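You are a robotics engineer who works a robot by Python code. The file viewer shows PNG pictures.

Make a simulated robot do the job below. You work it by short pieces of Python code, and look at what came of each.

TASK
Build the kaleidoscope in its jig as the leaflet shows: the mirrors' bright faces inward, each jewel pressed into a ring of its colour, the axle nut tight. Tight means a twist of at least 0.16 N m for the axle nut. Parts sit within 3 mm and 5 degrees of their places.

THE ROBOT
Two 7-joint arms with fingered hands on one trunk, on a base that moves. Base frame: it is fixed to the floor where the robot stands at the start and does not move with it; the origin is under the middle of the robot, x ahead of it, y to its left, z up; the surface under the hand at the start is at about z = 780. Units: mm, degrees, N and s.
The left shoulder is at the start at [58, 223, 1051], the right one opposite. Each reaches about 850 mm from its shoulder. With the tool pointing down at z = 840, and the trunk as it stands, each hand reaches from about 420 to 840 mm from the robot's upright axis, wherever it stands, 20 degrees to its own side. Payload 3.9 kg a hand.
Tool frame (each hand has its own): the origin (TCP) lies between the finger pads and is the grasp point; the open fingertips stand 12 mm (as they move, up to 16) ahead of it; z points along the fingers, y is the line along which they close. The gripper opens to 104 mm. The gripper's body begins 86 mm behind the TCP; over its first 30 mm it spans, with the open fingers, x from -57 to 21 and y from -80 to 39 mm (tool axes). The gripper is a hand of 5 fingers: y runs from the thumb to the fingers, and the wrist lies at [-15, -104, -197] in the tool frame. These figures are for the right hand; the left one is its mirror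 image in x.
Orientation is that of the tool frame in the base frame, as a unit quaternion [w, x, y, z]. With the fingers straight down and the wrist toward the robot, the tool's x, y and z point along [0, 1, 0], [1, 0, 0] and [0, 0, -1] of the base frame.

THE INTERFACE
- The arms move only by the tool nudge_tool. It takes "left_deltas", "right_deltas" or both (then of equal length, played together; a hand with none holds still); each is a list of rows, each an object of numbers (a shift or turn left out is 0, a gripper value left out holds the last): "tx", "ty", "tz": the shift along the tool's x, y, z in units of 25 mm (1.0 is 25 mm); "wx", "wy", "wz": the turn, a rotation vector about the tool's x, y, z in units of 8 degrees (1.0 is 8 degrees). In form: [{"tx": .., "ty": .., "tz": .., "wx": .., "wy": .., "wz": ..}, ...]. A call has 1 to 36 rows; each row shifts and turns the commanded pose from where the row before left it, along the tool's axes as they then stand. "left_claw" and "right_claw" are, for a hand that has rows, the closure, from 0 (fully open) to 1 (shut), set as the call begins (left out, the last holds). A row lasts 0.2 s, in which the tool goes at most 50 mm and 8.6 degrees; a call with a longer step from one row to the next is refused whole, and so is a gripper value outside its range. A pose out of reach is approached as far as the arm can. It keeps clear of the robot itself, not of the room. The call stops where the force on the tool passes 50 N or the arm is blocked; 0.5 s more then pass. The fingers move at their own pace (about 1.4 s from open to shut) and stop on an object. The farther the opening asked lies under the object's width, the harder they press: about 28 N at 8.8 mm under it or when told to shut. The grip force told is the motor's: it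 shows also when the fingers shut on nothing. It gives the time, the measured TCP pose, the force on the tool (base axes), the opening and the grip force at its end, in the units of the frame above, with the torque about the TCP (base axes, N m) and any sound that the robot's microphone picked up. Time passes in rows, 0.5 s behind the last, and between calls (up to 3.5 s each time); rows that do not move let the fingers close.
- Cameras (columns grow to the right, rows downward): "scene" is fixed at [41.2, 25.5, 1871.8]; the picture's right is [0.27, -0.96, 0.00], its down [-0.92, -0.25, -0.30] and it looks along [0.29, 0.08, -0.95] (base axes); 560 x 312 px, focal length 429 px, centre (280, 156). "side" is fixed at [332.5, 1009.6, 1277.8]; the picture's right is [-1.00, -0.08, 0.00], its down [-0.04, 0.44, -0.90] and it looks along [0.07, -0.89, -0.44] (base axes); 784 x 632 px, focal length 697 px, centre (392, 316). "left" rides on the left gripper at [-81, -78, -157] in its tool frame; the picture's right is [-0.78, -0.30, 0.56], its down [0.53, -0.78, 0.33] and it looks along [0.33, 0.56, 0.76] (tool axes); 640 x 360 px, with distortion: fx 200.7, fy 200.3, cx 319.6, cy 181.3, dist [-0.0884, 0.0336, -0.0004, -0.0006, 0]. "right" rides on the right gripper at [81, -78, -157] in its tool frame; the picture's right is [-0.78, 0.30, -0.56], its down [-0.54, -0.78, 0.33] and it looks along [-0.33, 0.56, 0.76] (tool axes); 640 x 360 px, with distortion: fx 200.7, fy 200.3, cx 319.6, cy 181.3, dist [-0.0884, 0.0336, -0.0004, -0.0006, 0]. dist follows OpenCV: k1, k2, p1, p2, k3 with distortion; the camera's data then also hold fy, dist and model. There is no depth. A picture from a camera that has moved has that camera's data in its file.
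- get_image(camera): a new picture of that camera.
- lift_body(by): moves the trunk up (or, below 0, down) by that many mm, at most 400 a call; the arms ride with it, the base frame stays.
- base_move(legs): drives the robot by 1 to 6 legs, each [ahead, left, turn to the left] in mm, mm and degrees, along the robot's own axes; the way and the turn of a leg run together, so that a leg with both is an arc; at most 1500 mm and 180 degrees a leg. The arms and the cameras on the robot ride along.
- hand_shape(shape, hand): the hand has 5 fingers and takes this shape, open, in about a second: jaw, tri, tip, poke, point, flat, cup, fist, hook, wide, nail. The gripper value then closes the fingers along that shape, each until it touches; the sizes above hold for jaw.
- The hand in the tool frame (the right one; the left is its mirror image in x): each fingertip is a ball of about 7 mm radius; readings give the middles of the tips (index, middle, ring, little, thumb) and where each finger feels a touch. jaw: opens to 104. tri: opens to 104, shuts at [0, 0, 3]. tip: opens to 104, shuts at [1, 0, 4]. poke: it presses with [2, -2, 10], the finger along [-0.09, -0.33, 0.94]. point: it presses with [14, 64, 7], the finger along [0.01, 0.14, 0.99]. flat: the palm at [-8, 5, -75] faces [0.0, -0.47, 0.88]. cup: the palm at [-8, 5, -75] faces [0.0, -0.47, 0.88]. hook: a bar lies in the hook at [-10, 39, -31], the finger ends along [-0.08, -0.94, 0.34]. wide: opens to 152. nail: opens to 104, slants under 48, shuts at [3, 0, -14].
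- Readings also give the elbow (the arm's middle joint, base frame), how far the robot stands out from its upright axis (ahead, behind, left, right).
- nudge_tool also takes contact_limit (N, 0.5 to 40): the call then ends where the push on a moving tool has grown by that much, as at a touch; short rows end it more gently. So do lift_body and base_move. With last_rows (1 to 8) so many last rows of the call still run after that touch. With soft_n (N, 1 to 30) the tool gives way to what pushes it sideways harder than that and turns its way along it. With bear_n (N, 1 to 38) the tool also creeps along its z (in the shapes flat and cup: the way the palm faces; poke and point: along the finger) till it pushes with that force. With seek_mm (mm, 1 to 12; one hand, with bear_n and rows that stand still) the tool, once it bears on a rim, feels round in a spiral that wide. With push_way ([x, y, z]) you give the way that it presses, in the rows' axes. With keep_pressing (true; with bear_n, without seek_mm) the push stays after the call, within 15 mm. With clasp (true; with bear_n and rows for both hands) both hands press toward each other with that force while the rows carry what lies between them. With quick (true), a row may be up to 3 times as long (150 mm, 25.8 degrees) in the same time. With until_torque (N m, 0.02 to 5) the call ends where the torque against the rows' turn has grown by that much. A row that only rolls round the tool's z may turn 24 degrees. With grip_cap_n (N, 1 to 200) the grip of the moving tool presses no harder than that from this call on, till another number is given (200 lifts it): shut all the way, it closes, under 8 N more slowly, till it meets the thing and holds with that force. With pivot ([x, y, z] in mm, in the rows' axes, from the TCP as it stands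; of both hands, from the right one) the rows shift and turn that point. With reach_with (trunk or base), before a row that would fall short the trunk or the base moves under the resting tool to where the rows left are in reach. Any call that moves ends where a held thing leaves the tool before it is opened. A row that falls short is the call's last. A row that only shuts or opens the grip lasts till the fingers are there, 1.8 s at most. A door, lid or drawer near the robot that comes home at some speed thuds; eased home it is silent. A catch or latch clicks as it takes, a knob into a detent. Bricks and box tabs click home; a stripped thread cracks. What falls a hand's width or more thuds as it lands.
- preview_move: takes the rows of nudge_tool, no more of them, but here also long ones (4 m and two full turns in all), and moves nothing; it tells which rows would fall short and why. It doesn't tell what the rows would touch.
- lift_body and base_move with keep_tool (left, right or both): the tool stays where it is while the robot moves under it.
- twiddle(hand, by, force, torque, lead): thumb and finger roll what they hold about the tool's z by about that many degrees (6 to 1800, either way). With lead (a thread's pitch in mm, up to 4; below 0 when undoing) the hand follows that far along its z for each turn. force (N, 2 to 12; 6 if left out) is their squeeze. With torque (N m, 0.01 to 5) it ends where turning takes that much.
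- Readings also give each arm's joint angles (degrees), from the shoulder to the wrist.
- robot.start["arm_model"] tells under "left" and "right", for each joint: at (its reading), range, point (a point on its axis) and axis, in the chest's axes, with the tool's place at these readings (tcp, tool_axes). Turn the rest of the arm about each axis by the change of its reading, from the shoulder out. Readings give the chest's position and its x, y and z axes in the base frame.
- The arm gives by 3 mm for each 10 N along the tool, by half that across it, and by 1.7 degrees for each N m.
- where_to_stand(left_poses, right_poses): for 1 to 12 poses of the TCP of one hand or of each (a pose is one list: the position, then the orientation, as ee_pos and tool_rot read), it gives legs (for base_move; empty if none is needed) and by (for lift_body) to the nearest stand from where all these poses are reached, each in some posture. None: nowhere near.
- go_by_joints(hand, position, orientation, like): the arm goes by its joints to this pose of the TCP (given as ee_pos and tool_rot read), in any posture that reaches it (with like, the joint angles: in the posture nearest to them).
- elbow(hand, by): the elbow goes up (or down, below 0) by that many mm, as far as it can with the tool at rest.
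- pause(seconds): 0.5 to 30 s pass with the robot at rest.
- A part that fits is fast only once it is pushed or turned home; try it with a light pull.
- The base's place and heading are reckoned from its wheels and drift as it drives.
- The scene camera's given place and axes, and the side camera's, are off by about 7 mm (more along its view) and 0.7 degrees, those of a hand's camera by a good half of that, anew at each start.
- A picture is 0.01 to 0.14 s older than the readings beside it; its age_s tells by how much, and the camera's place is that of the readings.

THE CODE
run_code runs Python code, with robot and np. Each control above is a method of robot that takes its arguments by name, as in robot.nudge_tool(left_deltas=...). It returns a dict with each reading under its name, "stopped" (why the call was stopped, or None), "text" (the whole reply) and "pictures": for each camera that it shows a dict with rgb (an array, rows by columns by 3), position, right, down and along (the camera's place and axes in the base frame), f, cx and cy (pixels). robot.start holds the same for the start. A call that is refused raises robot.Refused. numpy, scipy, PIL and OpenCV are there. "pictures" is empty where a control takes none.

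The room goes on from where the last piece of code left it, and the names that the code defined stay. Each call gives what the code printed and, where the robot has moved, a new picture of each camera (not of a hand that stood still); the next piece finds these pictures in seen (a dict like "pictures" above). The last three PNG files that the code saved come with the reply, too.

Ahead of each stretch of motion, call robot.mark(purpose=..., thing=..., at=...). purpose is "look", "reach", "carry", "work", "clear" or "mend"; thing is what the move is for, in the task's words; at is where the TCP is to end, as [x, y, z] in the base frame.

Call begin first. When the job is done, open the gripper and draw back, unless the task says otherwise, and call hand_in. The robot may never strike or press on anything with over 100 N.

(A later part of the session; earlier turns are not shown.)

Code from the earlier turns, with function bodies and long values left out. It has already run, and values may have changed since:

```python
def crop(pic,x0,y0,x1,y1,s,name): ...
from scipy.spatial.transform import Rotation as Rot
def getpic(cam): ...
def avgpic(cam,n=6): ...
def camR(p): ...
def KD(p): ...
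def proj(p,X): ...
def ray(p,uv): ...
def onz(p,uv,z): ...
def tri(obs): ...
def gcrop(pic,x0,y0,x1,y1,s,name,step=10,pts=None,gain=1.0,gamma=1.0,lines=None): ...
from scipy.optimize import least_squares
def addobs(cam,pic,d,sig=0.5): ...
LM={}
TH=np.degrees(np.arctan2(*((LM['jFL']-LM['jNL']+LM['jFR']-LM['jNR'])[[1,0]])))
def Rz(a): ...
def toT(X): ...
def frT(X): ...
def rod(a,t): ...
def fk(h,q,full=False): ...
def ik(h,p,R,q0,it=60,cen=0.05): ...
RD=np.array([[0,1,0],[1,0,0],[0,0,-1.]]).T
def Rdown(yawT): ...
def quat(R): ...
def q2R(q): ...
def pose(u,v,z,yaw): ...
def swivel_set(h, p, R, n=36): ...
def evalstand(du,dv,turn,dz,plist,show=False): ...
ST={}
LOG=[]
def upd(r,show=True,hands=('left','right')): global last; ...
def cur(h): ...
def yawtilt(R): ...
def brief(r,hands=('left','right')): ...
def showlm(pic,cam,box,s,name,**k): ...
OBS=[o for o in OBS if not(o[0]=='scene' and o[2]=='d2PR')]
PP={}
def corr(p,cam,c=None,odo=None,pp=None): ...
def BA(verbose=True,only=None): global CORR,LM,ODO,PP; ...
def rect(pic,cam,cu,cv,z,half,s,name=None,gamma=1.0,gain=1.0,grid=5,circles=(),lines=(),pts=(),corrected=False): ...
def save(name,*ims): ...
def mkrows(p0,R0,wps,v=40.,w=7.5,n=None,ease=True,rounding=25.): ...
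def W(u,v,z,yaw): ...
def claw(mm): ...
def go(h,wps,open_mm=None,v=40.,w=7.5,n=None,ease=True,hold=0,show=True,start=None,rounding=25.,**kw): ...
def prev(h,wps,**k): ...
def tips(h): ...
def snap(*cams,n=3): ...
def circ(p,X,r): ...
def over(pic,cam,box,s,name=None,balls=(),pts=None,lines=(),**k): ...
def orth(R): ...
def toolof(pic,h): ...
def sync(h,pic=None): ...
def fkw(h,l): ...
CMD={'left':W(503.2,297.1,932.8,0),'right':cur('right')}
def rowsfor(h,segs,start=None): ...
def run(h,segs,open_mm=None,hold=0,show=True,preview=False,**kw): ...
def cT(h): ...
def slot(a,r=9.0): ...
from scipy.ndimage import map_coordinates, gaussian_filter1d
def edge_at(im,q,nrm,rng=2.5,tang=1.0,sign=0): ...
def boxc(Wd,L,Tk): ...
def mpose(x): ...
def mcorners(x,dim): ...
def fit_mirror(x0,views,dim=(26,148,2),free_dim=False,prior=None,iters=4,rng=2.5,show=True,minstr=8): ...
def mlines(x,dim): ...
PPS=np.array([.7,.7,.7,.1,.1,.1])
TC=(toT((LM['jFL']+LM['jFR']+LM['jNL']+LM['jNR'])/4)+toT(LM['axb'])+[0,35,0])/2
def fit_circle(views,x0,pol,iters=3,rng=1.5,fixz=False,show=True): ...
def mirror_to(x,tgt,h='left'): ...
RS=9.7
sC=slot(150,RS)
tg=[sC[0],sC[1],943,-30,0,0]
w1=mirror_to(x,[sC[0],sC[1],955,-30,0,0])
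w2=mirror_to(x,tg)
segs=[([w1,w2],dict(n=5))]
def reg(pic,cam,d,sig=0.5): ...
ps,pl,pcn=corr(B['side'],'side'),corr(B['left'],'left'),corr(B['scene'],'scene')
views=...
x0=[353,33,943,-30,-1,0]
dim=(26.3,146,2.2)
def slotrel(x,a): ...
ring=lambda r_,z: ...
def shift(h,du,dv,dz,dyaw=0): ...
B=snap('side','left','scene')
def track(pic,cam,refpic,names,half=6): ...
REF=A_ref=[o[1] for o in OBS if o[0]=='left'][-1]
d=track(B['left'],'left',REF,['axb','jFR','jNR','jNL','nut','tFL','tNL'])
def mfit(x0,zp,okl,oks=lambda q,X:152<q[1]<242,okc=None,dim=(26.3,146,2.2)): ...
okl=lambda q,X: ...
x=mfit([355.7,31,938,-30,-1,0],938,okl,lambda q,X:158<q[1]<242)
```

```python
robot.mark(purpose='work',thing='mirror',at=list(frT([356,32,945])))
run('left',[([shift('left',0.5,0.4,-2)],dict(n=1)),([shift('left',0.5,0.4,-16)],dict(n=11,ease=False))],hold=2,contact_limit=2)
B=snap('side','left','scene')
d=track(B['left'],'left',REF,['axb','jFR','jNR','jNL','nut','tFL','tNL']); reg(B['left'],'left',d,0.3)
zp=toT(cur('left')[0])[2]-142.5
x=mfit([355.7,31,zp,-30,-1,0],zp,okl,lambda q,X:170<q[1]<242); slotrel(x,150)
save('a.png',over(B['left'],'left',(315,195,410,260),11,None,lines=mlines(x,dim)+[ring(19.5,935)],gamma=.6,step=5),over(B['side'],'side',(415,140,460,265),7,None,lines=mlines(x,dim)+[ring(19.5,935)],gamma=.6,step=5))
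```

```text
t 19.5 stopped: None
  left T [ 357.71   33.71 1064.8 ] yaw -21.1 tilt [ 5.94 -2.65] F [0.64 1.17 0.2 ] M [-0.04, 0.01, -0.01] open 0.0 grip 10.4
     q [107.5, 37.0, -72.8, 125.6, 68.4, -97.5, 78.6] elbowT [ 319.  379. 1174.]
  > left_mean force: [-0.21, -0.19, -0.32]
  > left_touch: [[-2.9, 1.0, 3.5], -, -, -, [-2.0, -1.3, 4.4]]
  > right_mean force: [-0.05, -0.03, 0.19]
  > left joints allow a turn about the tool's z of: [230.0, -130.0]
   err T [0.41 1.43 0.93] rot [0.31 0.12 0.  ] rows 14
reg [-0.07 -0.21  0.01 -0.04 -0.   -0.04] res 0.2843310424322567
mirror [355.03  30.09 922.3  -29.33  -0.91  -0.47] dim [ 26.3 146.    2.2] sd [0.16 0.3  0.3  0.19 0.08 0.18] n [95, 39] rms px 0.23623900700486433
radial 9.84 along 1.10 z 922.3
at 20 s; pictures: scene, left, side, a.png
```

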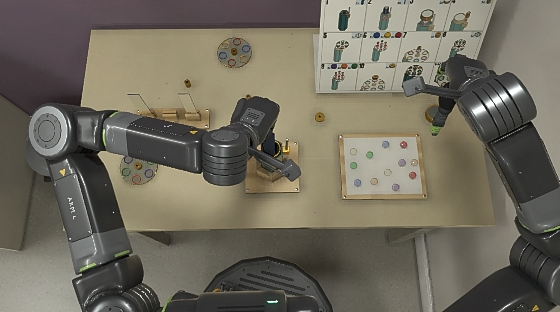

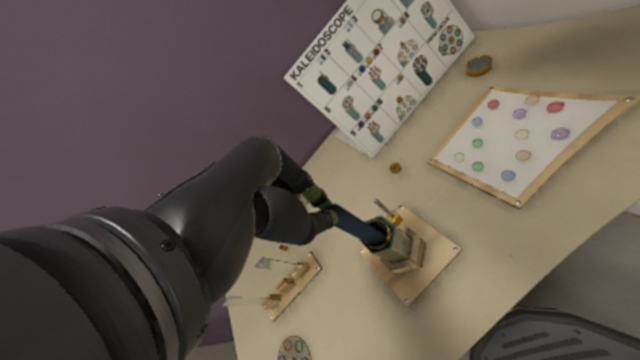

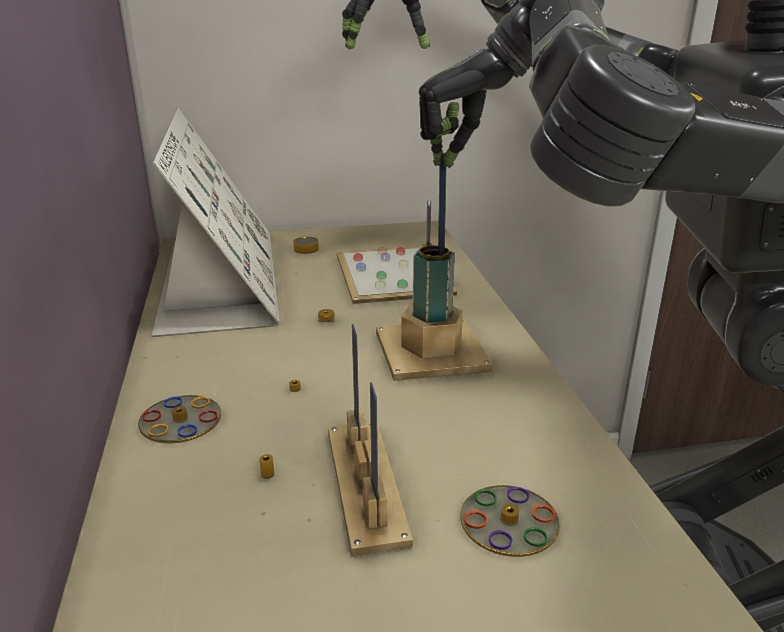

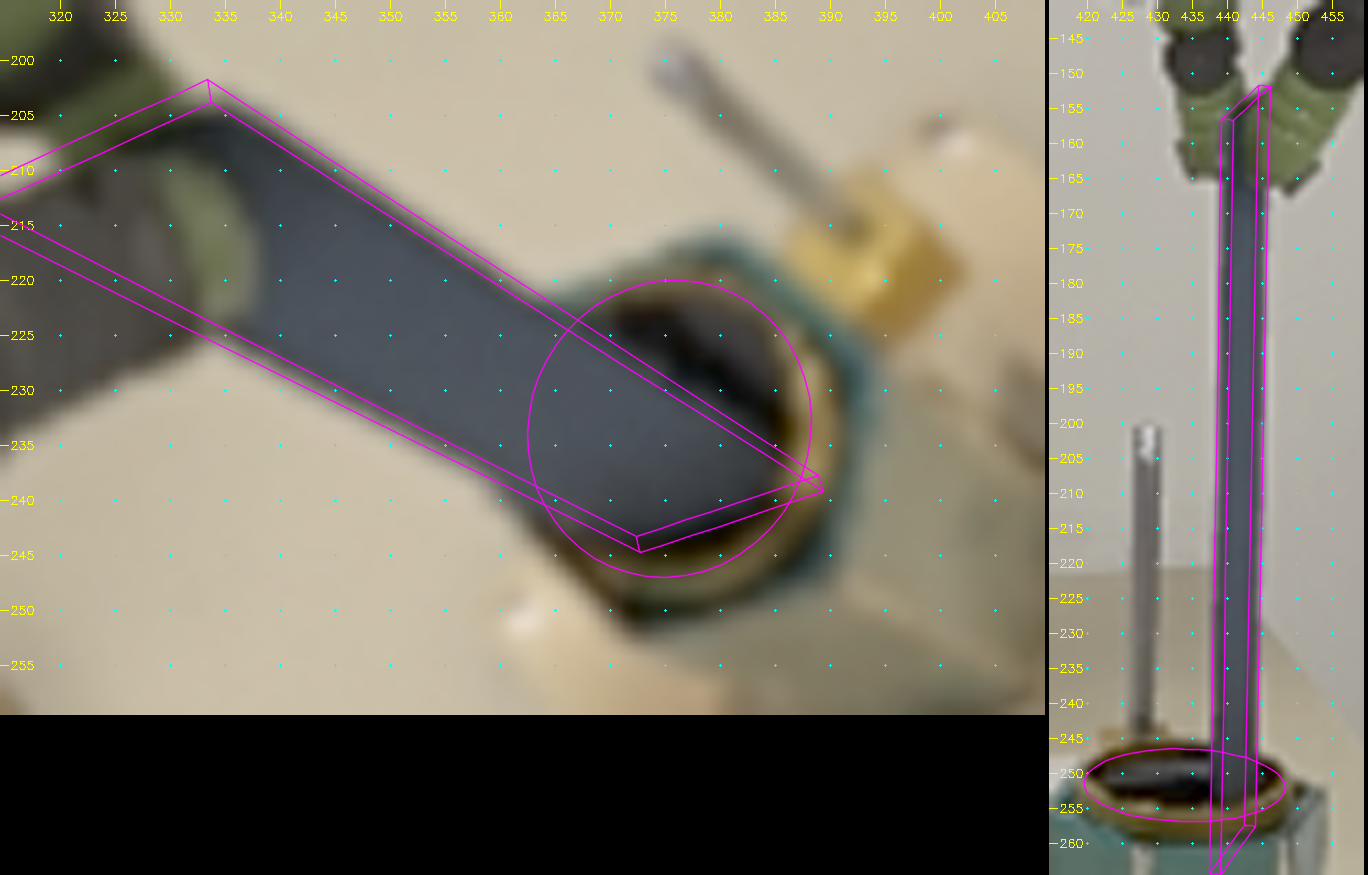

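```python
def mtop(x,L=146): 
    p,R=mpose(x); return toT(p+R[:,2]*L)
tp=mtop(x); print(tp); slotrel(tp,150)
dd=slot(150,9.8)+0.5*np.array([-0.5,-0.866])-tp[:2]; print(dd)
dz=951.5-toT(cur('left')[0])[2]
run('left',[([shift('left',dd[0]*.8,dd[1]*.8,-20)],dict(n=4,ease=False)),([shift('left',dd[0],dd[1],dz+4)],dict(n=18,ease=False)),([shift('left',dd[0],dd[1],dz)],dict(n=2,ease=False))],contact_limit=4)
B=snap('side','left')
save('a.png',gcrop(B['left'],300,180,390,260,10,None,gamma=.6),gcrop(B['side'],400,190,480,280,9,None,gamma=.6))
```

```text
[ 357.63   29.99 1068.28]
radial 7.53 along -0.12 z 1068.3
[-2.27  0.6 ]
t 24.8 stopped: None
  left T [355.26  32.73 950.2 ] yaw -21.3 tilt [ 5.99 -2.76] F [ 0.65  0.86 -0.1 ] M [-0.01, -0.02, -0.02] open 0.0 grip 10.3
     q [95.1, 39.0, -83.1, 132.6, 50.5, -92.0, 85.2] elbowT [ 320.  387. 1112.]
  > left_touch: [[-2.0, 0.7, 3.6], -, -, -, [-2.8, -0.9, 3.9]]
  > left joints allow a turn about the tool's z of: [240.0, -90.0]
   err T [ 0.23 -0.15 -0.37] rot [0.23 0.03 0.16] rows 24
at 25 s; pictures: scene, left, side, a.png
```

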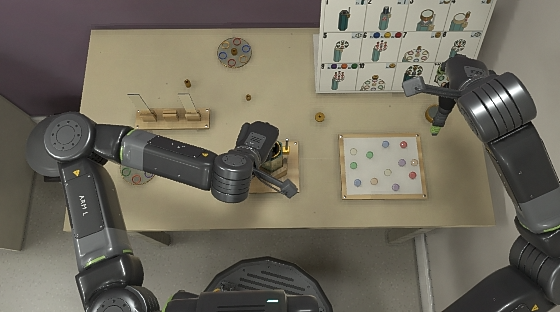

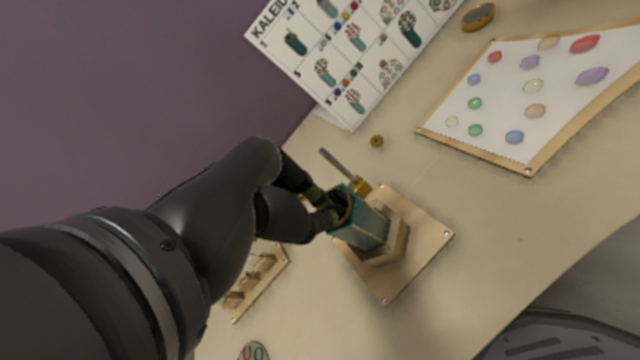

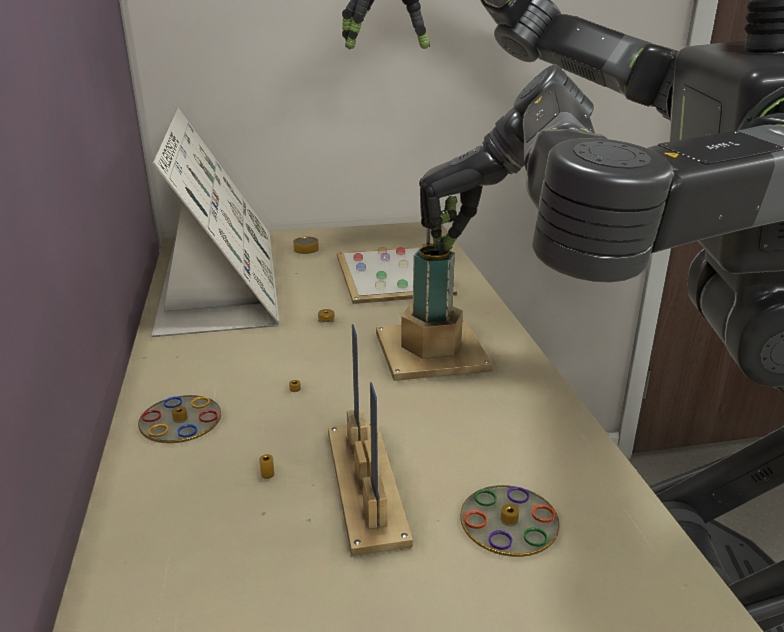

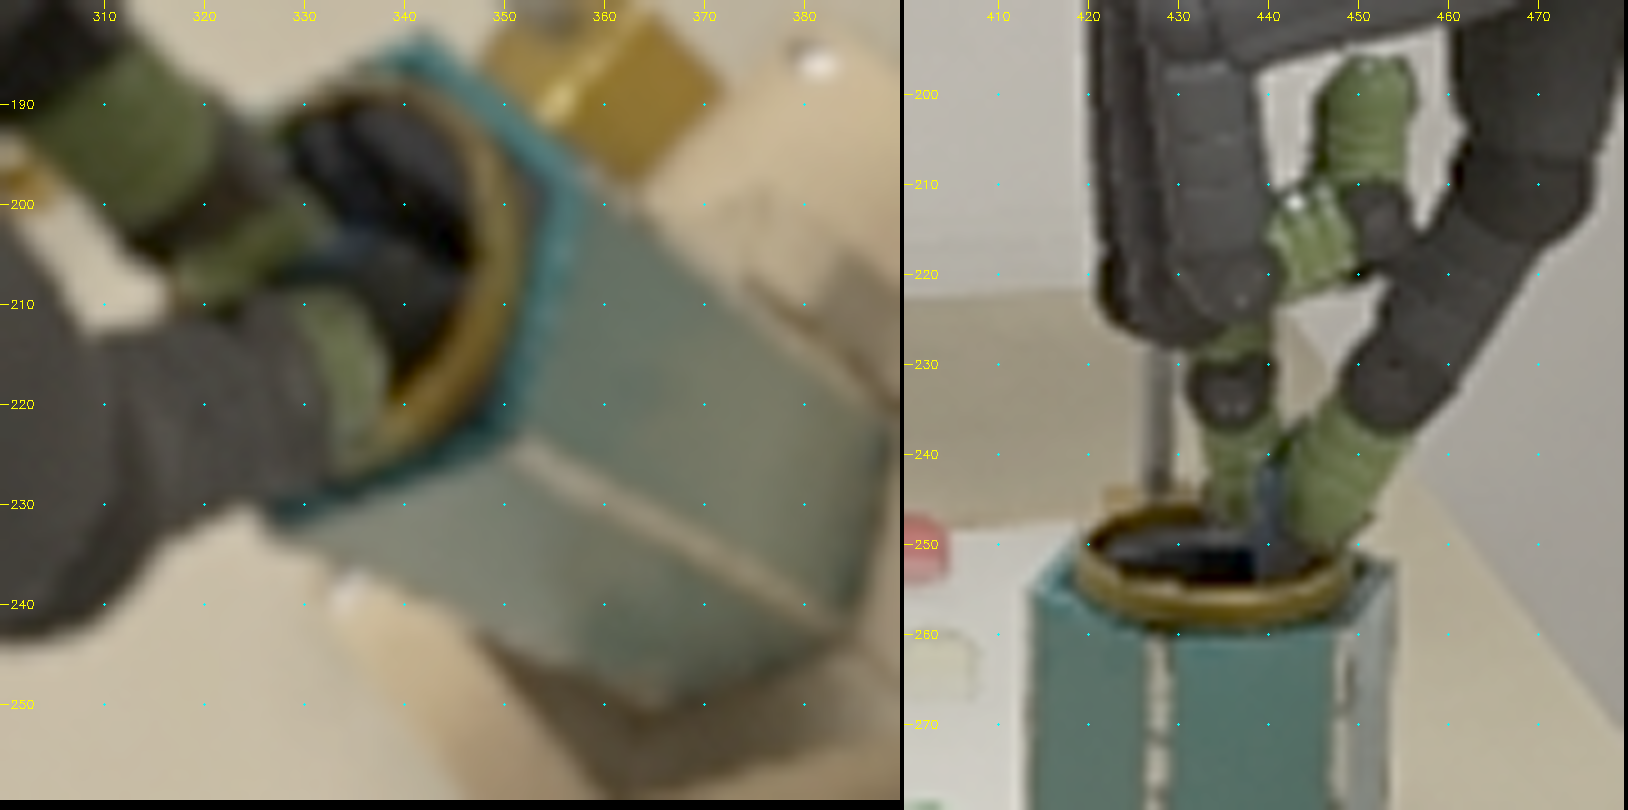

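```python
robot.mark(purpose='clear',thing='mirror',at=list(frT([375,60,1000])))
c=cT('left')
run('left',[([shift('left',0,0,0)],dict(n=3)),([shift('left',0,0,22),W(c[0]+14,c[1]+28,995,-15)],dict(v=22))],open_mm=12)
B=snap('side','left','scene')
d=track(B['left'],'left',REF,['axb','jFR','jNR','jNL','nut','tFL','tNL']); reg(B['left'],'left',d,0.3)
save('a.png',gcrop(B['left'],330,160,420,250,10,None,gamma=.5),gcrop(B['side'],405,220,465,280,12,None,gamma=.6))
save('b.png',rect(B['left'],'left',TC[0],TC[1],931,28,14,gamma=.5,gain=1.3),rect(B['scene'],'scene',TC[0],TC[1],931,28,14,gamma=.5,gain=1.3))
```

```text
t 27.6 stopped: None
  left T [368.82  61.87 995.3 ] yaw -15.3 tilt [0.04 0.16] F [ 0.03 -0.63 -0.5 ] M [-0.01, -0.02, 0.0] open 15.6 grip 0.2
     q [101.4, 41.0, -77.9, 126.6, 65.7, -96.4, 81.8] elbowT [ 318.  396. 1136.]
  > left joints allow a turn about the tool's z of: [230.0, -130.0]
   err T [-0.21  0.99  0.3 ] rot [-0.    0.16  0.29] rows 8
reg [-0.05  0.9  -0.43 -0.08  0.   -0.02] res 0.6591822052307634
at 28 s; pictures: scene, left, side, a.png, b.png
```

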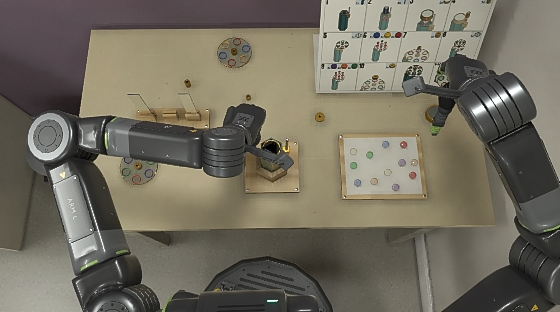

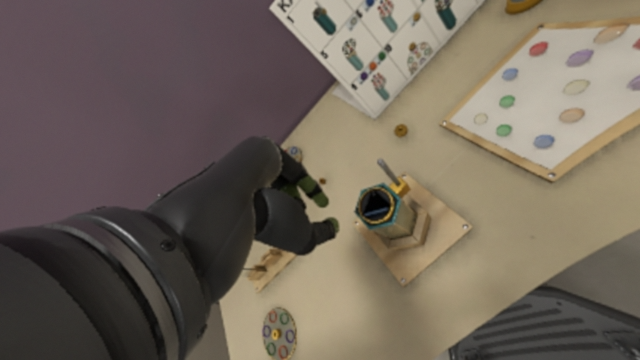

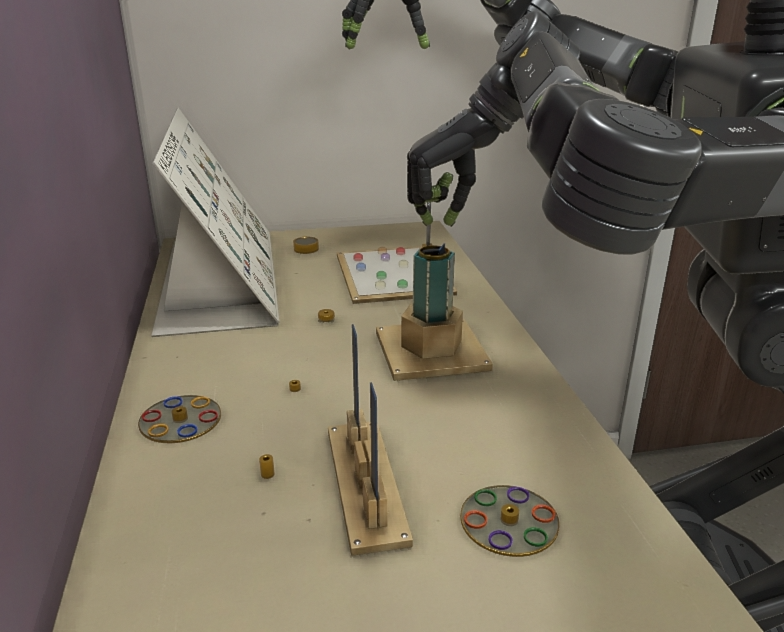

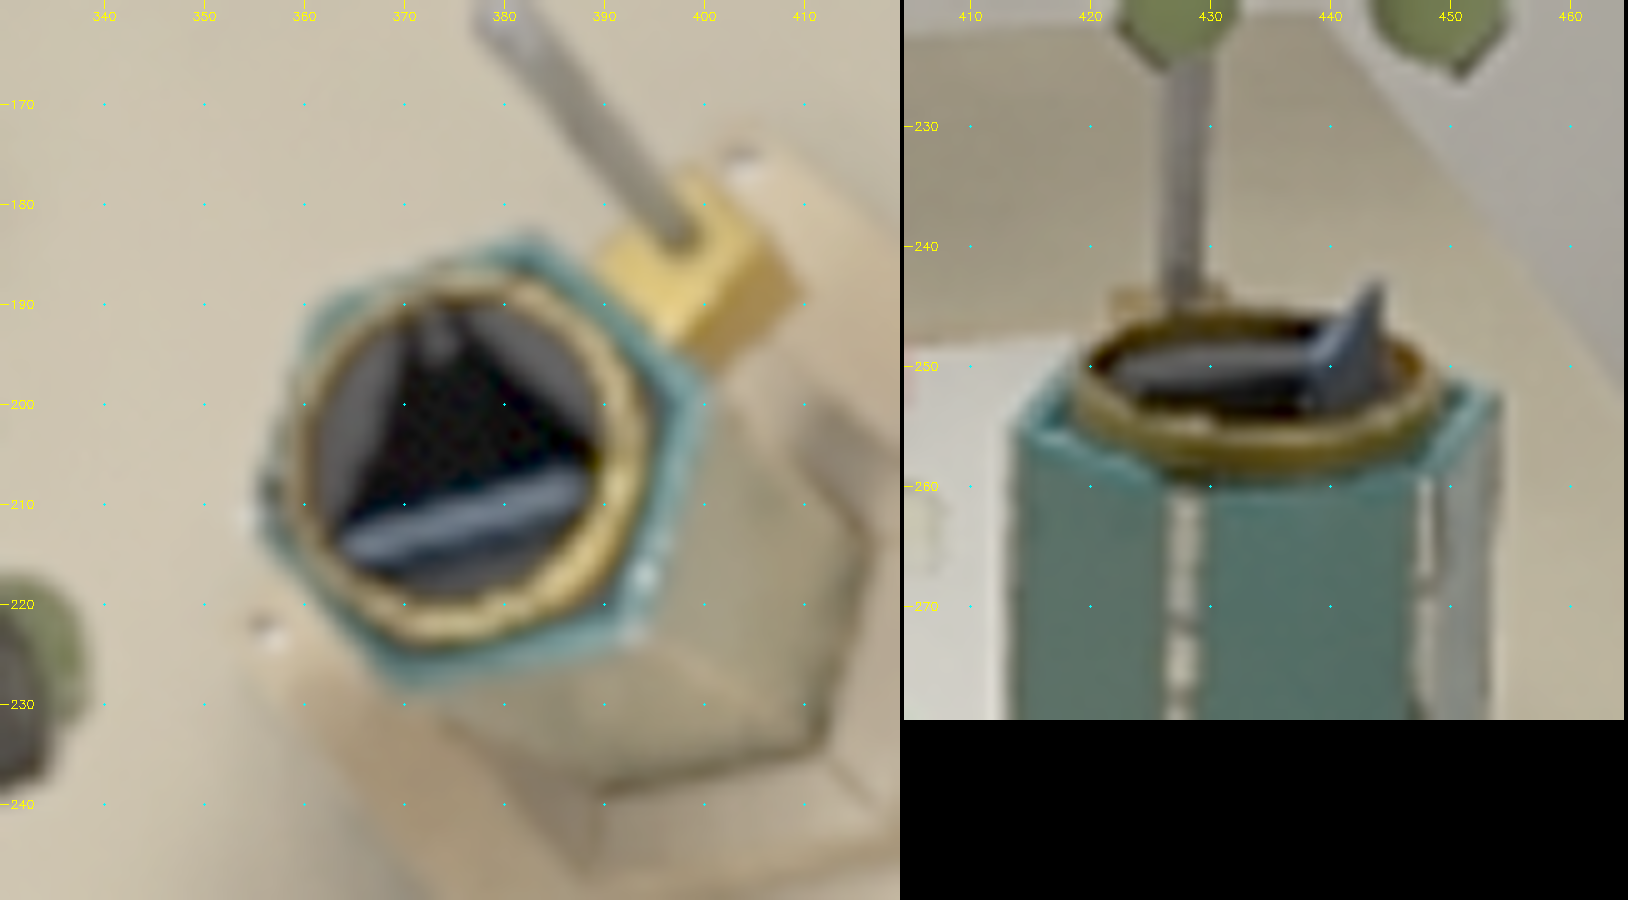

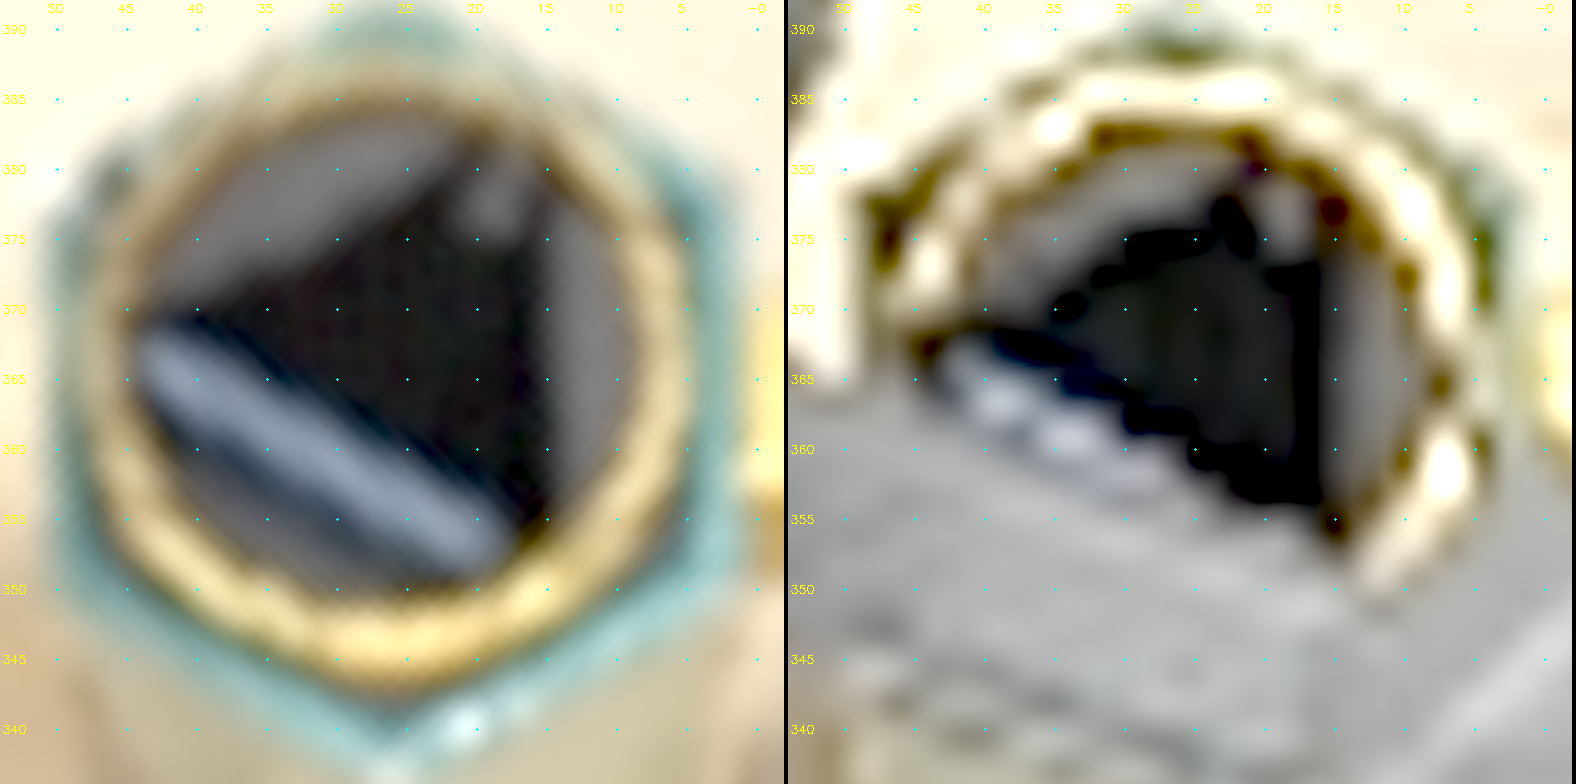

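```python
ps,pl=corr(B['side'],'side'),corr(B['left'],'left')
a=tri([(ps,(443.6,243.3)),(pl,(387.8,207.8))]); b=tri([(ps,(438.8,249.2)),(pl,(363.8,214.5))]); print(toT(a[0]),a[1],toT(b[0]),b[1]); slotrel(toT((a[0]+b[0])/2),150)
zt=(a[0][2]+b[0][2])/2
L=[[slot(150,9.7)+13*np.array([-0.5,-0.866])*s for s in(-1,1)]]
save('a.png',rect(B['left'],'left',TC[0],TC[1],zt,28,14,gamma=.5,gain=1.3,lines=L),rect(B['left'],'left',TC[0],TC[1],935,28,14,gamma=.5,gain=1.3,circles=[(TC[0],TC[1],19.5)]))
M={k:toT((LM[k+'L']+LM[k+'R'])/2) for k in('m1','m2','m3')}; print(M)
# preview of the later placing pose (hand yaw about 40, tilted)
Rg=Rz(TH+39)@RD@Rot.from_euler('x',-6.8,degrees=True).as_matrix(); print(yawtilt(Rg))
prev('left',[W(503,236,934,0),W(503,236,1000,0),W(430,150,1100,20),W(372,31,1090,Rg),W(372,31,950,Rg)])
prev('left',[W(503,355,934,0),W(503,355,1000,0),W(430,200,1100,-40),W(364,16,1090,-80),W(364,16,970,-80)])
```

```text
[348.39  17.87 942.82] [array([0.11, 0.04]), array([-0.07, -0.14])] [361.41  41.92 944.19] [array([0.09, 0.04]), array([-0.05, -0.11])]
radial 9.86 along 1.33 z 943.5
{'m1': array([503.5 , 355.3 , 936.36]), 'm2': array([503.58, 294.86, 936.39]), 'm3': array([503.88, 235.57, 936.37])}
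(np.float64(39.00000000000001), array([5.27, 4.27]))
20 every row is in reach
left fingertips at the last pose, as now bent (base frame): [[359.0, 139.0, 949.0], [339.0, 125.0, 998.0], [323.0, 131.0, 1005.0], [312.0, 135.0, 1012.0], [344.0, 116.0, 947.0]]
26 every row is in reach
left fingertips at the last pose, as now bent (base frame): [[353.0, 99.0, 968.0], [353.0, 119.0, 1019.0], [367.0, 129.0, 1027.0], [376.0, 135.0, 1034.0], [340.0, 124.0, 969.0]]
at 28 s; pictures: scene, side, a.png
```

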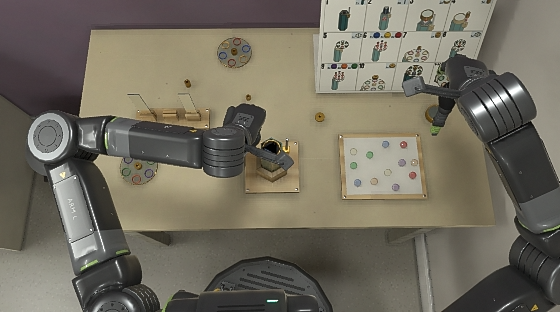

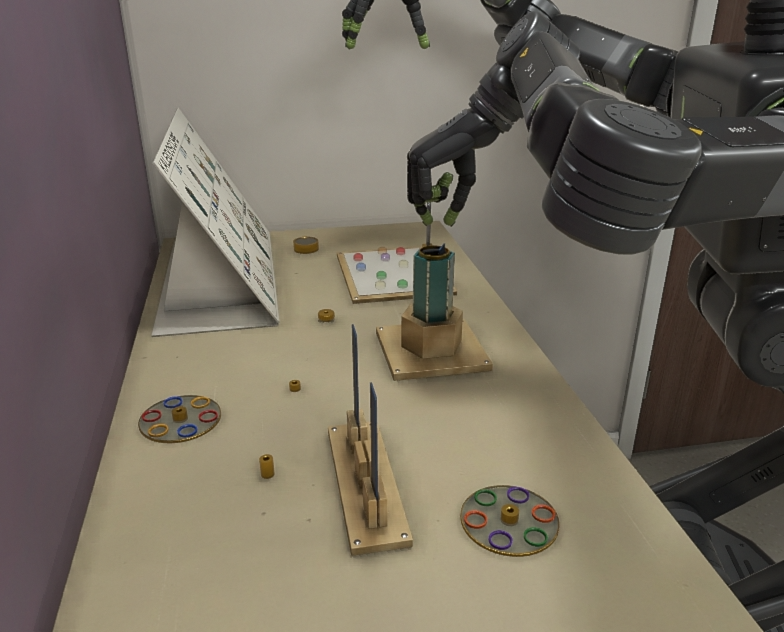

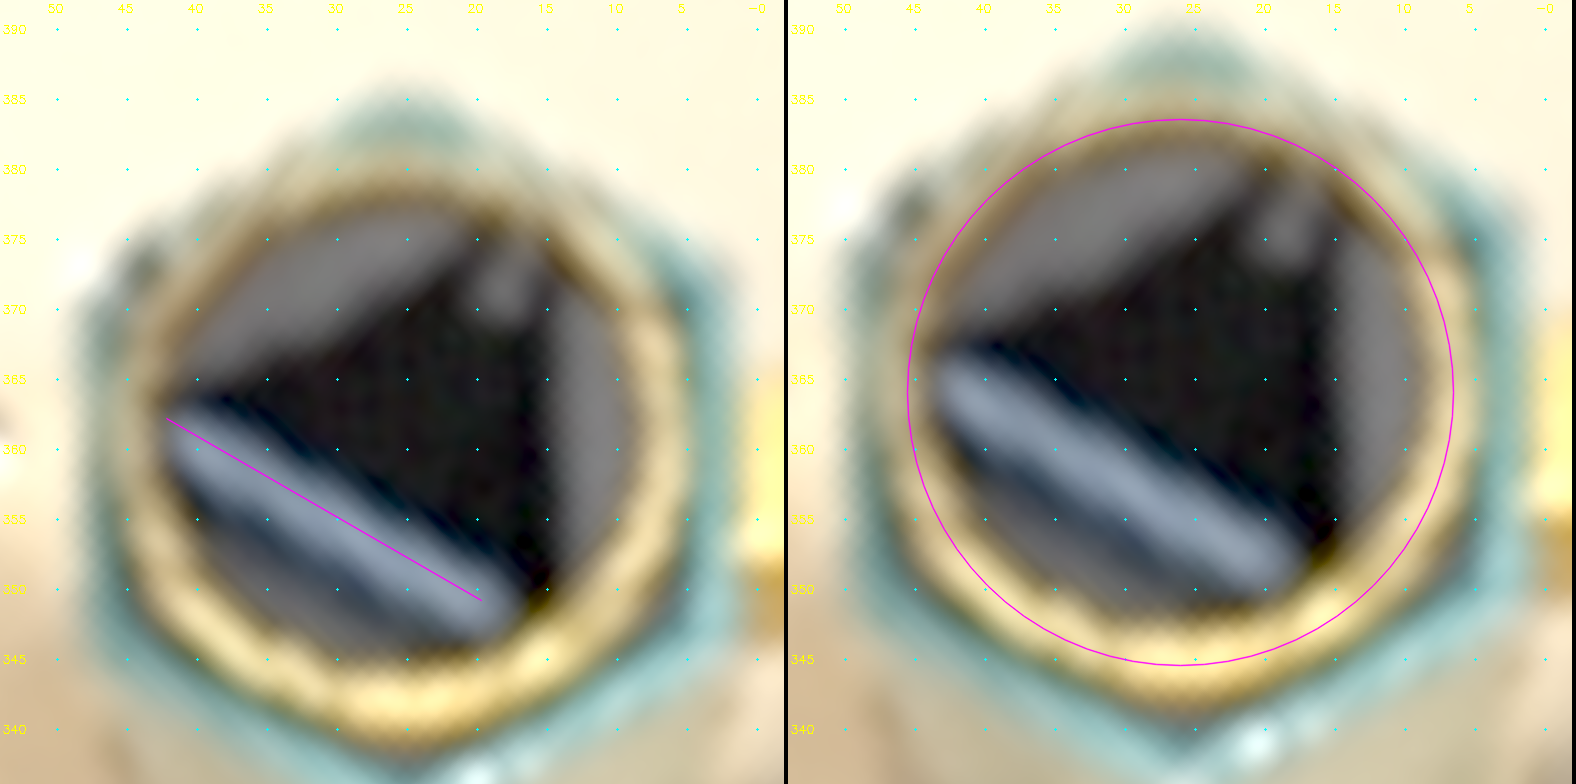

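```python
Rtool=Rot.from_matrix([q2R(l['left_tool_rot']) for l in LOG if 15.5<l['t']<20]).mean().as_matrix()
Rm=mpose([0,0,0,-29.4,-0.92,-0.3])[1]; RREL=Rtool.T@Rm
ptool=np.mean([np.array(l['left_ee_pos']) for l in LOG if 19<l['t']<20],0); PREL=Rtool.T@(frT(tp)-ptool); print(PREL)
PREL=np.array([-2.2,-0.3,-3.0])   # mirror's top centre in the tool frame
def tool_for_top(top,az):
    Rm=mpose([0,0,0,az,0,0])[1]; R=Rm@RREL.T; return (frT(top)-R@PREL,R)
g=tool_for_top(M['m3'],0); print(toT(g[0]),yawtilt(g[1]))
OFFL=frT([0.5,0.0,0.8])  # the arm ends about this far from its aim
up=lambda w,dz:(w[0]+[0,0,dz],w[1])
g=(g[0]-OFFL,g[1])
robot.mark(purpose='reach',thing='mirror',at=list(g[0]))
run('left',[([up(g,45),up(g,10)],dict(v=35,rounding=35)),([g],dict(n=2))],open_mm=18,hold=1)
B=snap('side','left'); print(toT(toolof(B['left'],'left')[0])); T=tips('left'); print(ST['left_fingertips'])
a=over(B['left'],'left',(290,170,390,270),8,None,balls=T[[0,4]],pts=[LM['m3L'],LM['m3R']])
b=over(B['side'],'side',(315,295,395,395),8,None,balls=T[[0,4]],pts=[LM['m3L'],LM['m3R']]); save('a.png',a,b)
```

```text
[-3.52  1.66 -3.29]
[504.25 237.84 933.43] (np.float64(8.261162623677901), array([7.47, 0.9 ]))
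t 31.0 stopped: None
  left T [505.06 236.48 934.8 ] yaw 7.9 tilt [7.36 0.98] F [ 0.53 -0.35  0.8 ] M [0.0, 0.0, -0.01] open 19.9 grip 0.1
     q [93.3, 64.7, -83.9, 118.0, 47.3, -83.3, 77.9] elbowT [ 241.  508. 1098.]
  > left joints allow a turn about the tool's z of: [220.0, -110.0]
   err T [ 1.31 -1.35  2.17] rot [0.11 0.09 0.32] rows 12
[502.52 237.28 933.34]
[[-0.7, 14.6, 3.9], [7.2, -4.2, -47.3], [25.2, -6.9, -54.4], [36.2, -9.3, -61.4], [-0.1, -16.5, 2.9]]
at 31 s; pictures: scene, left, side, a.png
```

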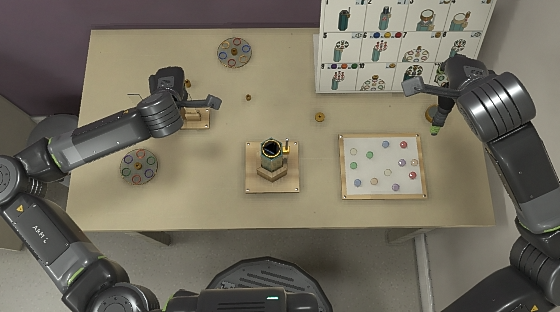

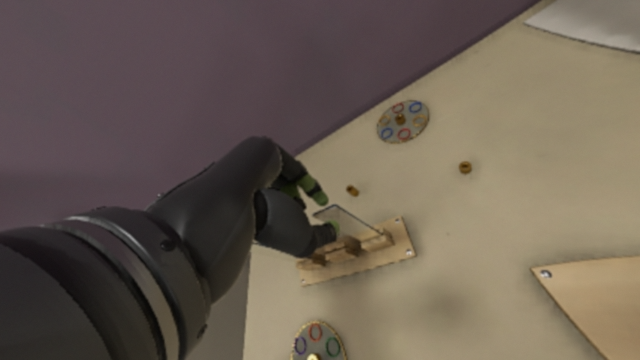

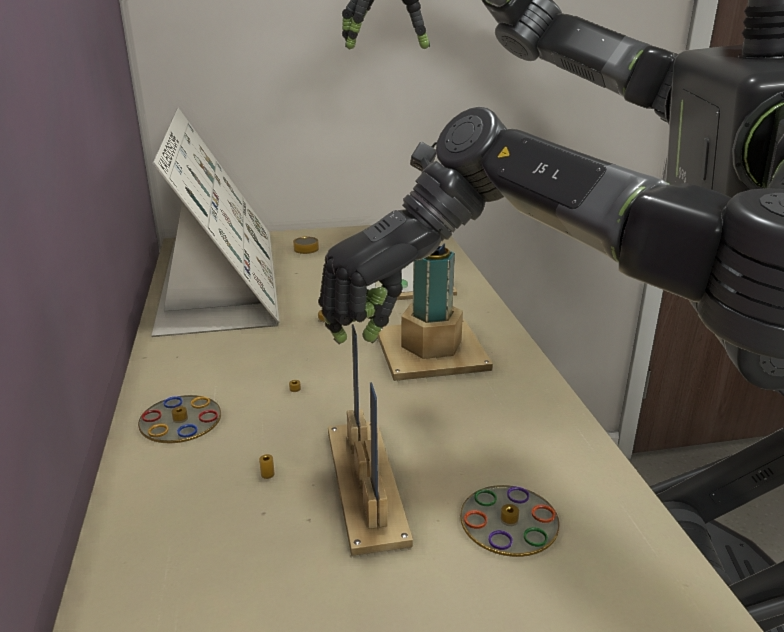

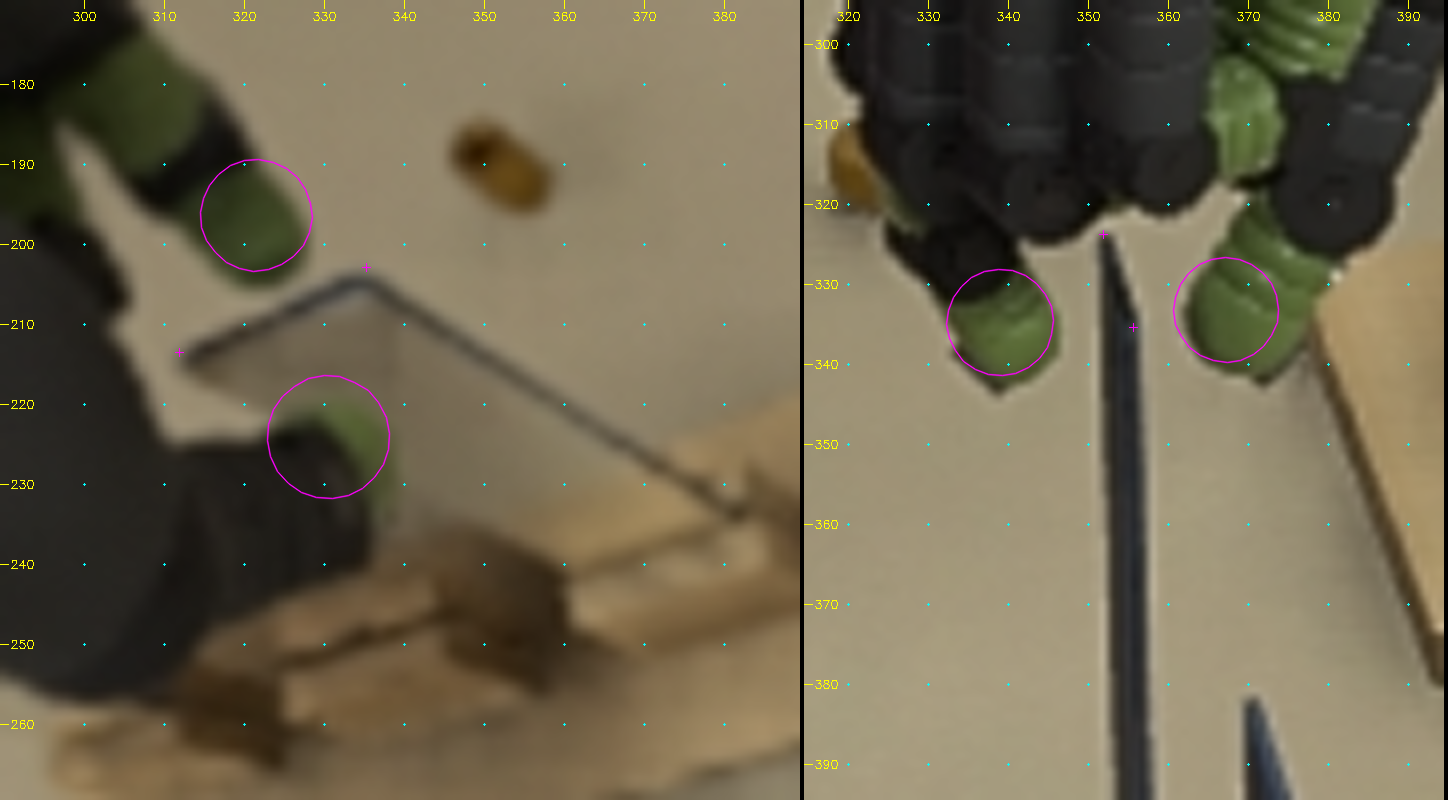

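```python
run('left',[([shift('left',0.3,0,0)],dict(n=1))],open_mm=0,hold=3,grip_cap_n=10); print(ST['left_fingertips'])
ok=ST['left_gripper_force']>5 and 'left_touch' in last['text']
sB=slot(30,9.8); t=tool_for_top([sB[0],sB[1],957+146],30); t=(t[0]-OFFL,t[1]); print(toT(t[0]),yawtilt(t[1]))
if ok:
    robot.mark(purpose='carry',thing='mirror',at=list(t[0]-[0,0,148]))
    c=CMD['left']; mid=(frT([430,130,1102]),Rz(18)@c[1])
    segs=[([up(c,8)],dict(n=1)),([up(c,22)],dict(n=1)),([up(c,42)],dict(n=1)),([(c[0]+frT([-5,0,80]),c[1]),mid,t],dict(v=34,rounding=50))]
    run('left',segs,hold=1)
    B=snap('side','left','scene'); print(ST['left_fingertips'])
    d=track(B['left'],'left',REF,['axb','jFR','jNR','jNL','jFL','nut','tFL','tNL','ssp']); print(d.keys()); reg(B['left'],'left',d,0.3)
    tg=[sB[0],sB[1],957,30,0,0]
    save('a.png',over(B['left'],'left',(310,180,430,280),9,None,lines=mlines(tg,dim),pts=list(LM.values()),gamma=.6),over(B['side'],'side',(405,110,465,275),6,None,lines=mlines(tg,dim),gamma=.7))
```

```text
t 33.1 stopped: None
  left T [504.41 236.77 935.2 ] yaw 7.9 tilt [7.36 0.98] F [ 0.33 -0.3  -0.5 ] M [-0.03, 0.01, -0.06] open 1.4 grip 9.7
     q [93.3, 64.6, -83.8, 117.7, 47.4, -83.3, 77.7] elbowT [ 243.  507. 1098.]
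  > left_mean force: [0.07, -0.17, 0.13]
  > left_touch: [[-0.5, 0.1, 3.3], -, -, -, [-0.8, -2.3, 2.6]]
  > right_mean force: [0.26, -0.04, 0.04]
  > left joints allow a turn about the tool's z of: [220.0, -110.0]
   err T [ 0.36 -1.07  2.57] rot [0.11 0.09 0.32] rows 4
[[-2.0, 5.2, 3.8], [7.9, -4.3, -53.7], [24.8, -7.3, -62.1], [36.1, -8.1, -67.8], [0.3, -6.9, 2.6]]
[ 371.27   33.17 1099.26] (np.float64(38.261162623677905), array([6.02, 4.51]))
t 37.2 stopped: None
  left T [ 371.39   32.53 1099.4 ] yaw 38.0 tilt [5.84 4.63] F [ 0.1  -0.75 -0.1 ] M [0.03, 0.03, 0.01] open 1.9 grip 9.9
     q [139.3, 13.7, -106.4, 101.2, 97.0, -108.9, 128.2] elbowT [ 260.  268. 1328.]
  > left_touch: [[-0.7, 0.9, 3.1], -, -, -, [-1.4, -2.2, 3.0]]
  > left joints allow a turn about the tool's z of: [260.0, -80.0]
   err T [ 0.12 -0.64  0.14] rot [0.07 0.2  0.29] rows 15
[[-2.0, 5.2, 3.8], [8.0, -3.7, -57.5], [25.0, -5.5, -65.9], [37.4, -4.3, -70.9], [0.3, -6.9, 2.6]]
dict_keys([])
Traceback (most recent call last):
  File "code35", line 11, in <module>
    d=track(B['left'],'left',REF,['axb','jFR','jNR','jNL','jFL','nut','tFL','tNL','ssp']); print(d.keys()); reg(B['left'],'left',d,0.3)
                                                                                                            ~~~^^^^^^^^^^^^^^^^^^^^^^^^
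  File "code27", line 15, in reg
    s=least_squares(lambda pp:np.r_[((proj(corr(pic,cam,pp=pp),X)-uv)/sig).ravel(),pp/PPS],np.zeros(6)); PP[id(pic)]=s.x
  File "code27", line 15, in <lambda>
    s=least_squares(lambda pp:np.r_[((proj(corr(pic,cam,pp=pp),X)-uv)/sig).ravel(),pp/PPS],np.zeros(6)); PP[id(pic)]=s.x
                                      ~~~~^^^^^^^^^^^^^^^^^^^^^^^
  File "code3", line 23, in proj
    X=np.atleast_2d(np.array(X,float)); R=camR(p); Xc=(X-p['position'])@R
                                                       ~^~~~~~~~~~~~~~
ValueError: operands could not be broadcast together with shapes (1,0) (3,)
at 37 s; pictures: scene, left, side
```

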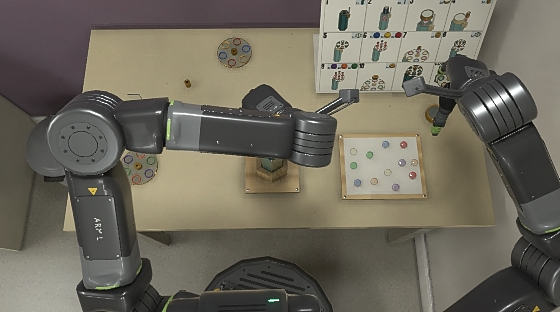

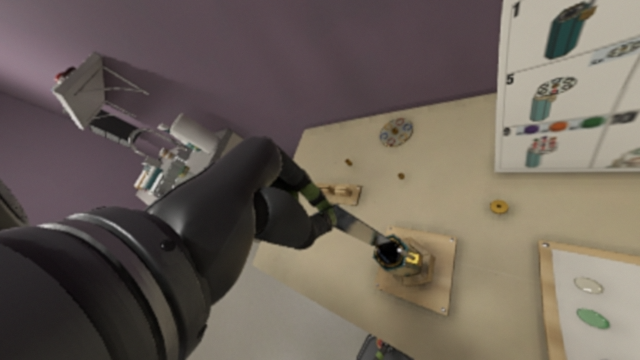

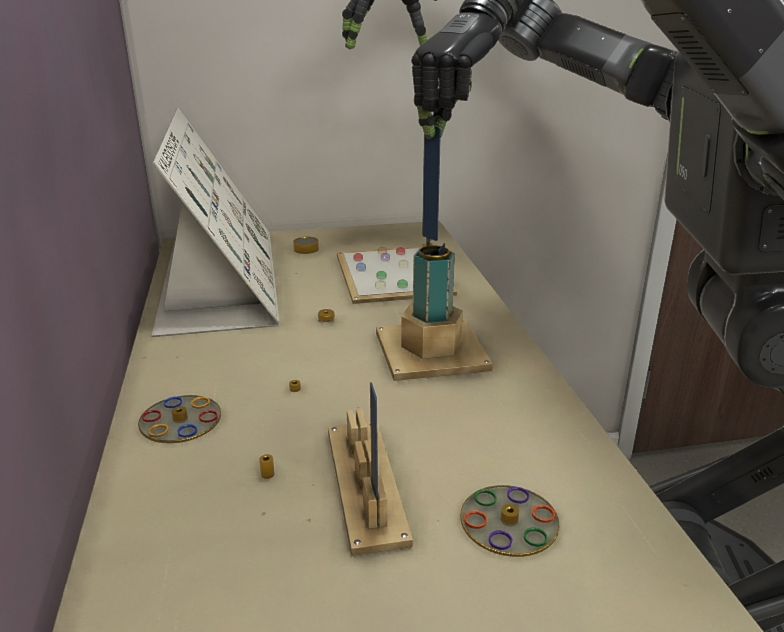

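```python
tg=[sB[0],sB[1],957,30,0,0]
save('a.png',over(B['left'],'left',(320,195,470,325),10,None,pts=list(LM.values()),gamma=.7))
save('b.png',over(B['left'],'left',(320,195,420,280),11,None,lines=mlines(tg,dim),gamma=.6),over(B['side'],'side',(405,110,465,275),6,None,lines=mlines(tg,dim),gamma=.7))
save('c.png',over(B['left'],'left',(330,100,640,360),5,None,pts=list(LM.values())))
```

```text
at 37 s; pictures: a.png, b.png, c.png
```

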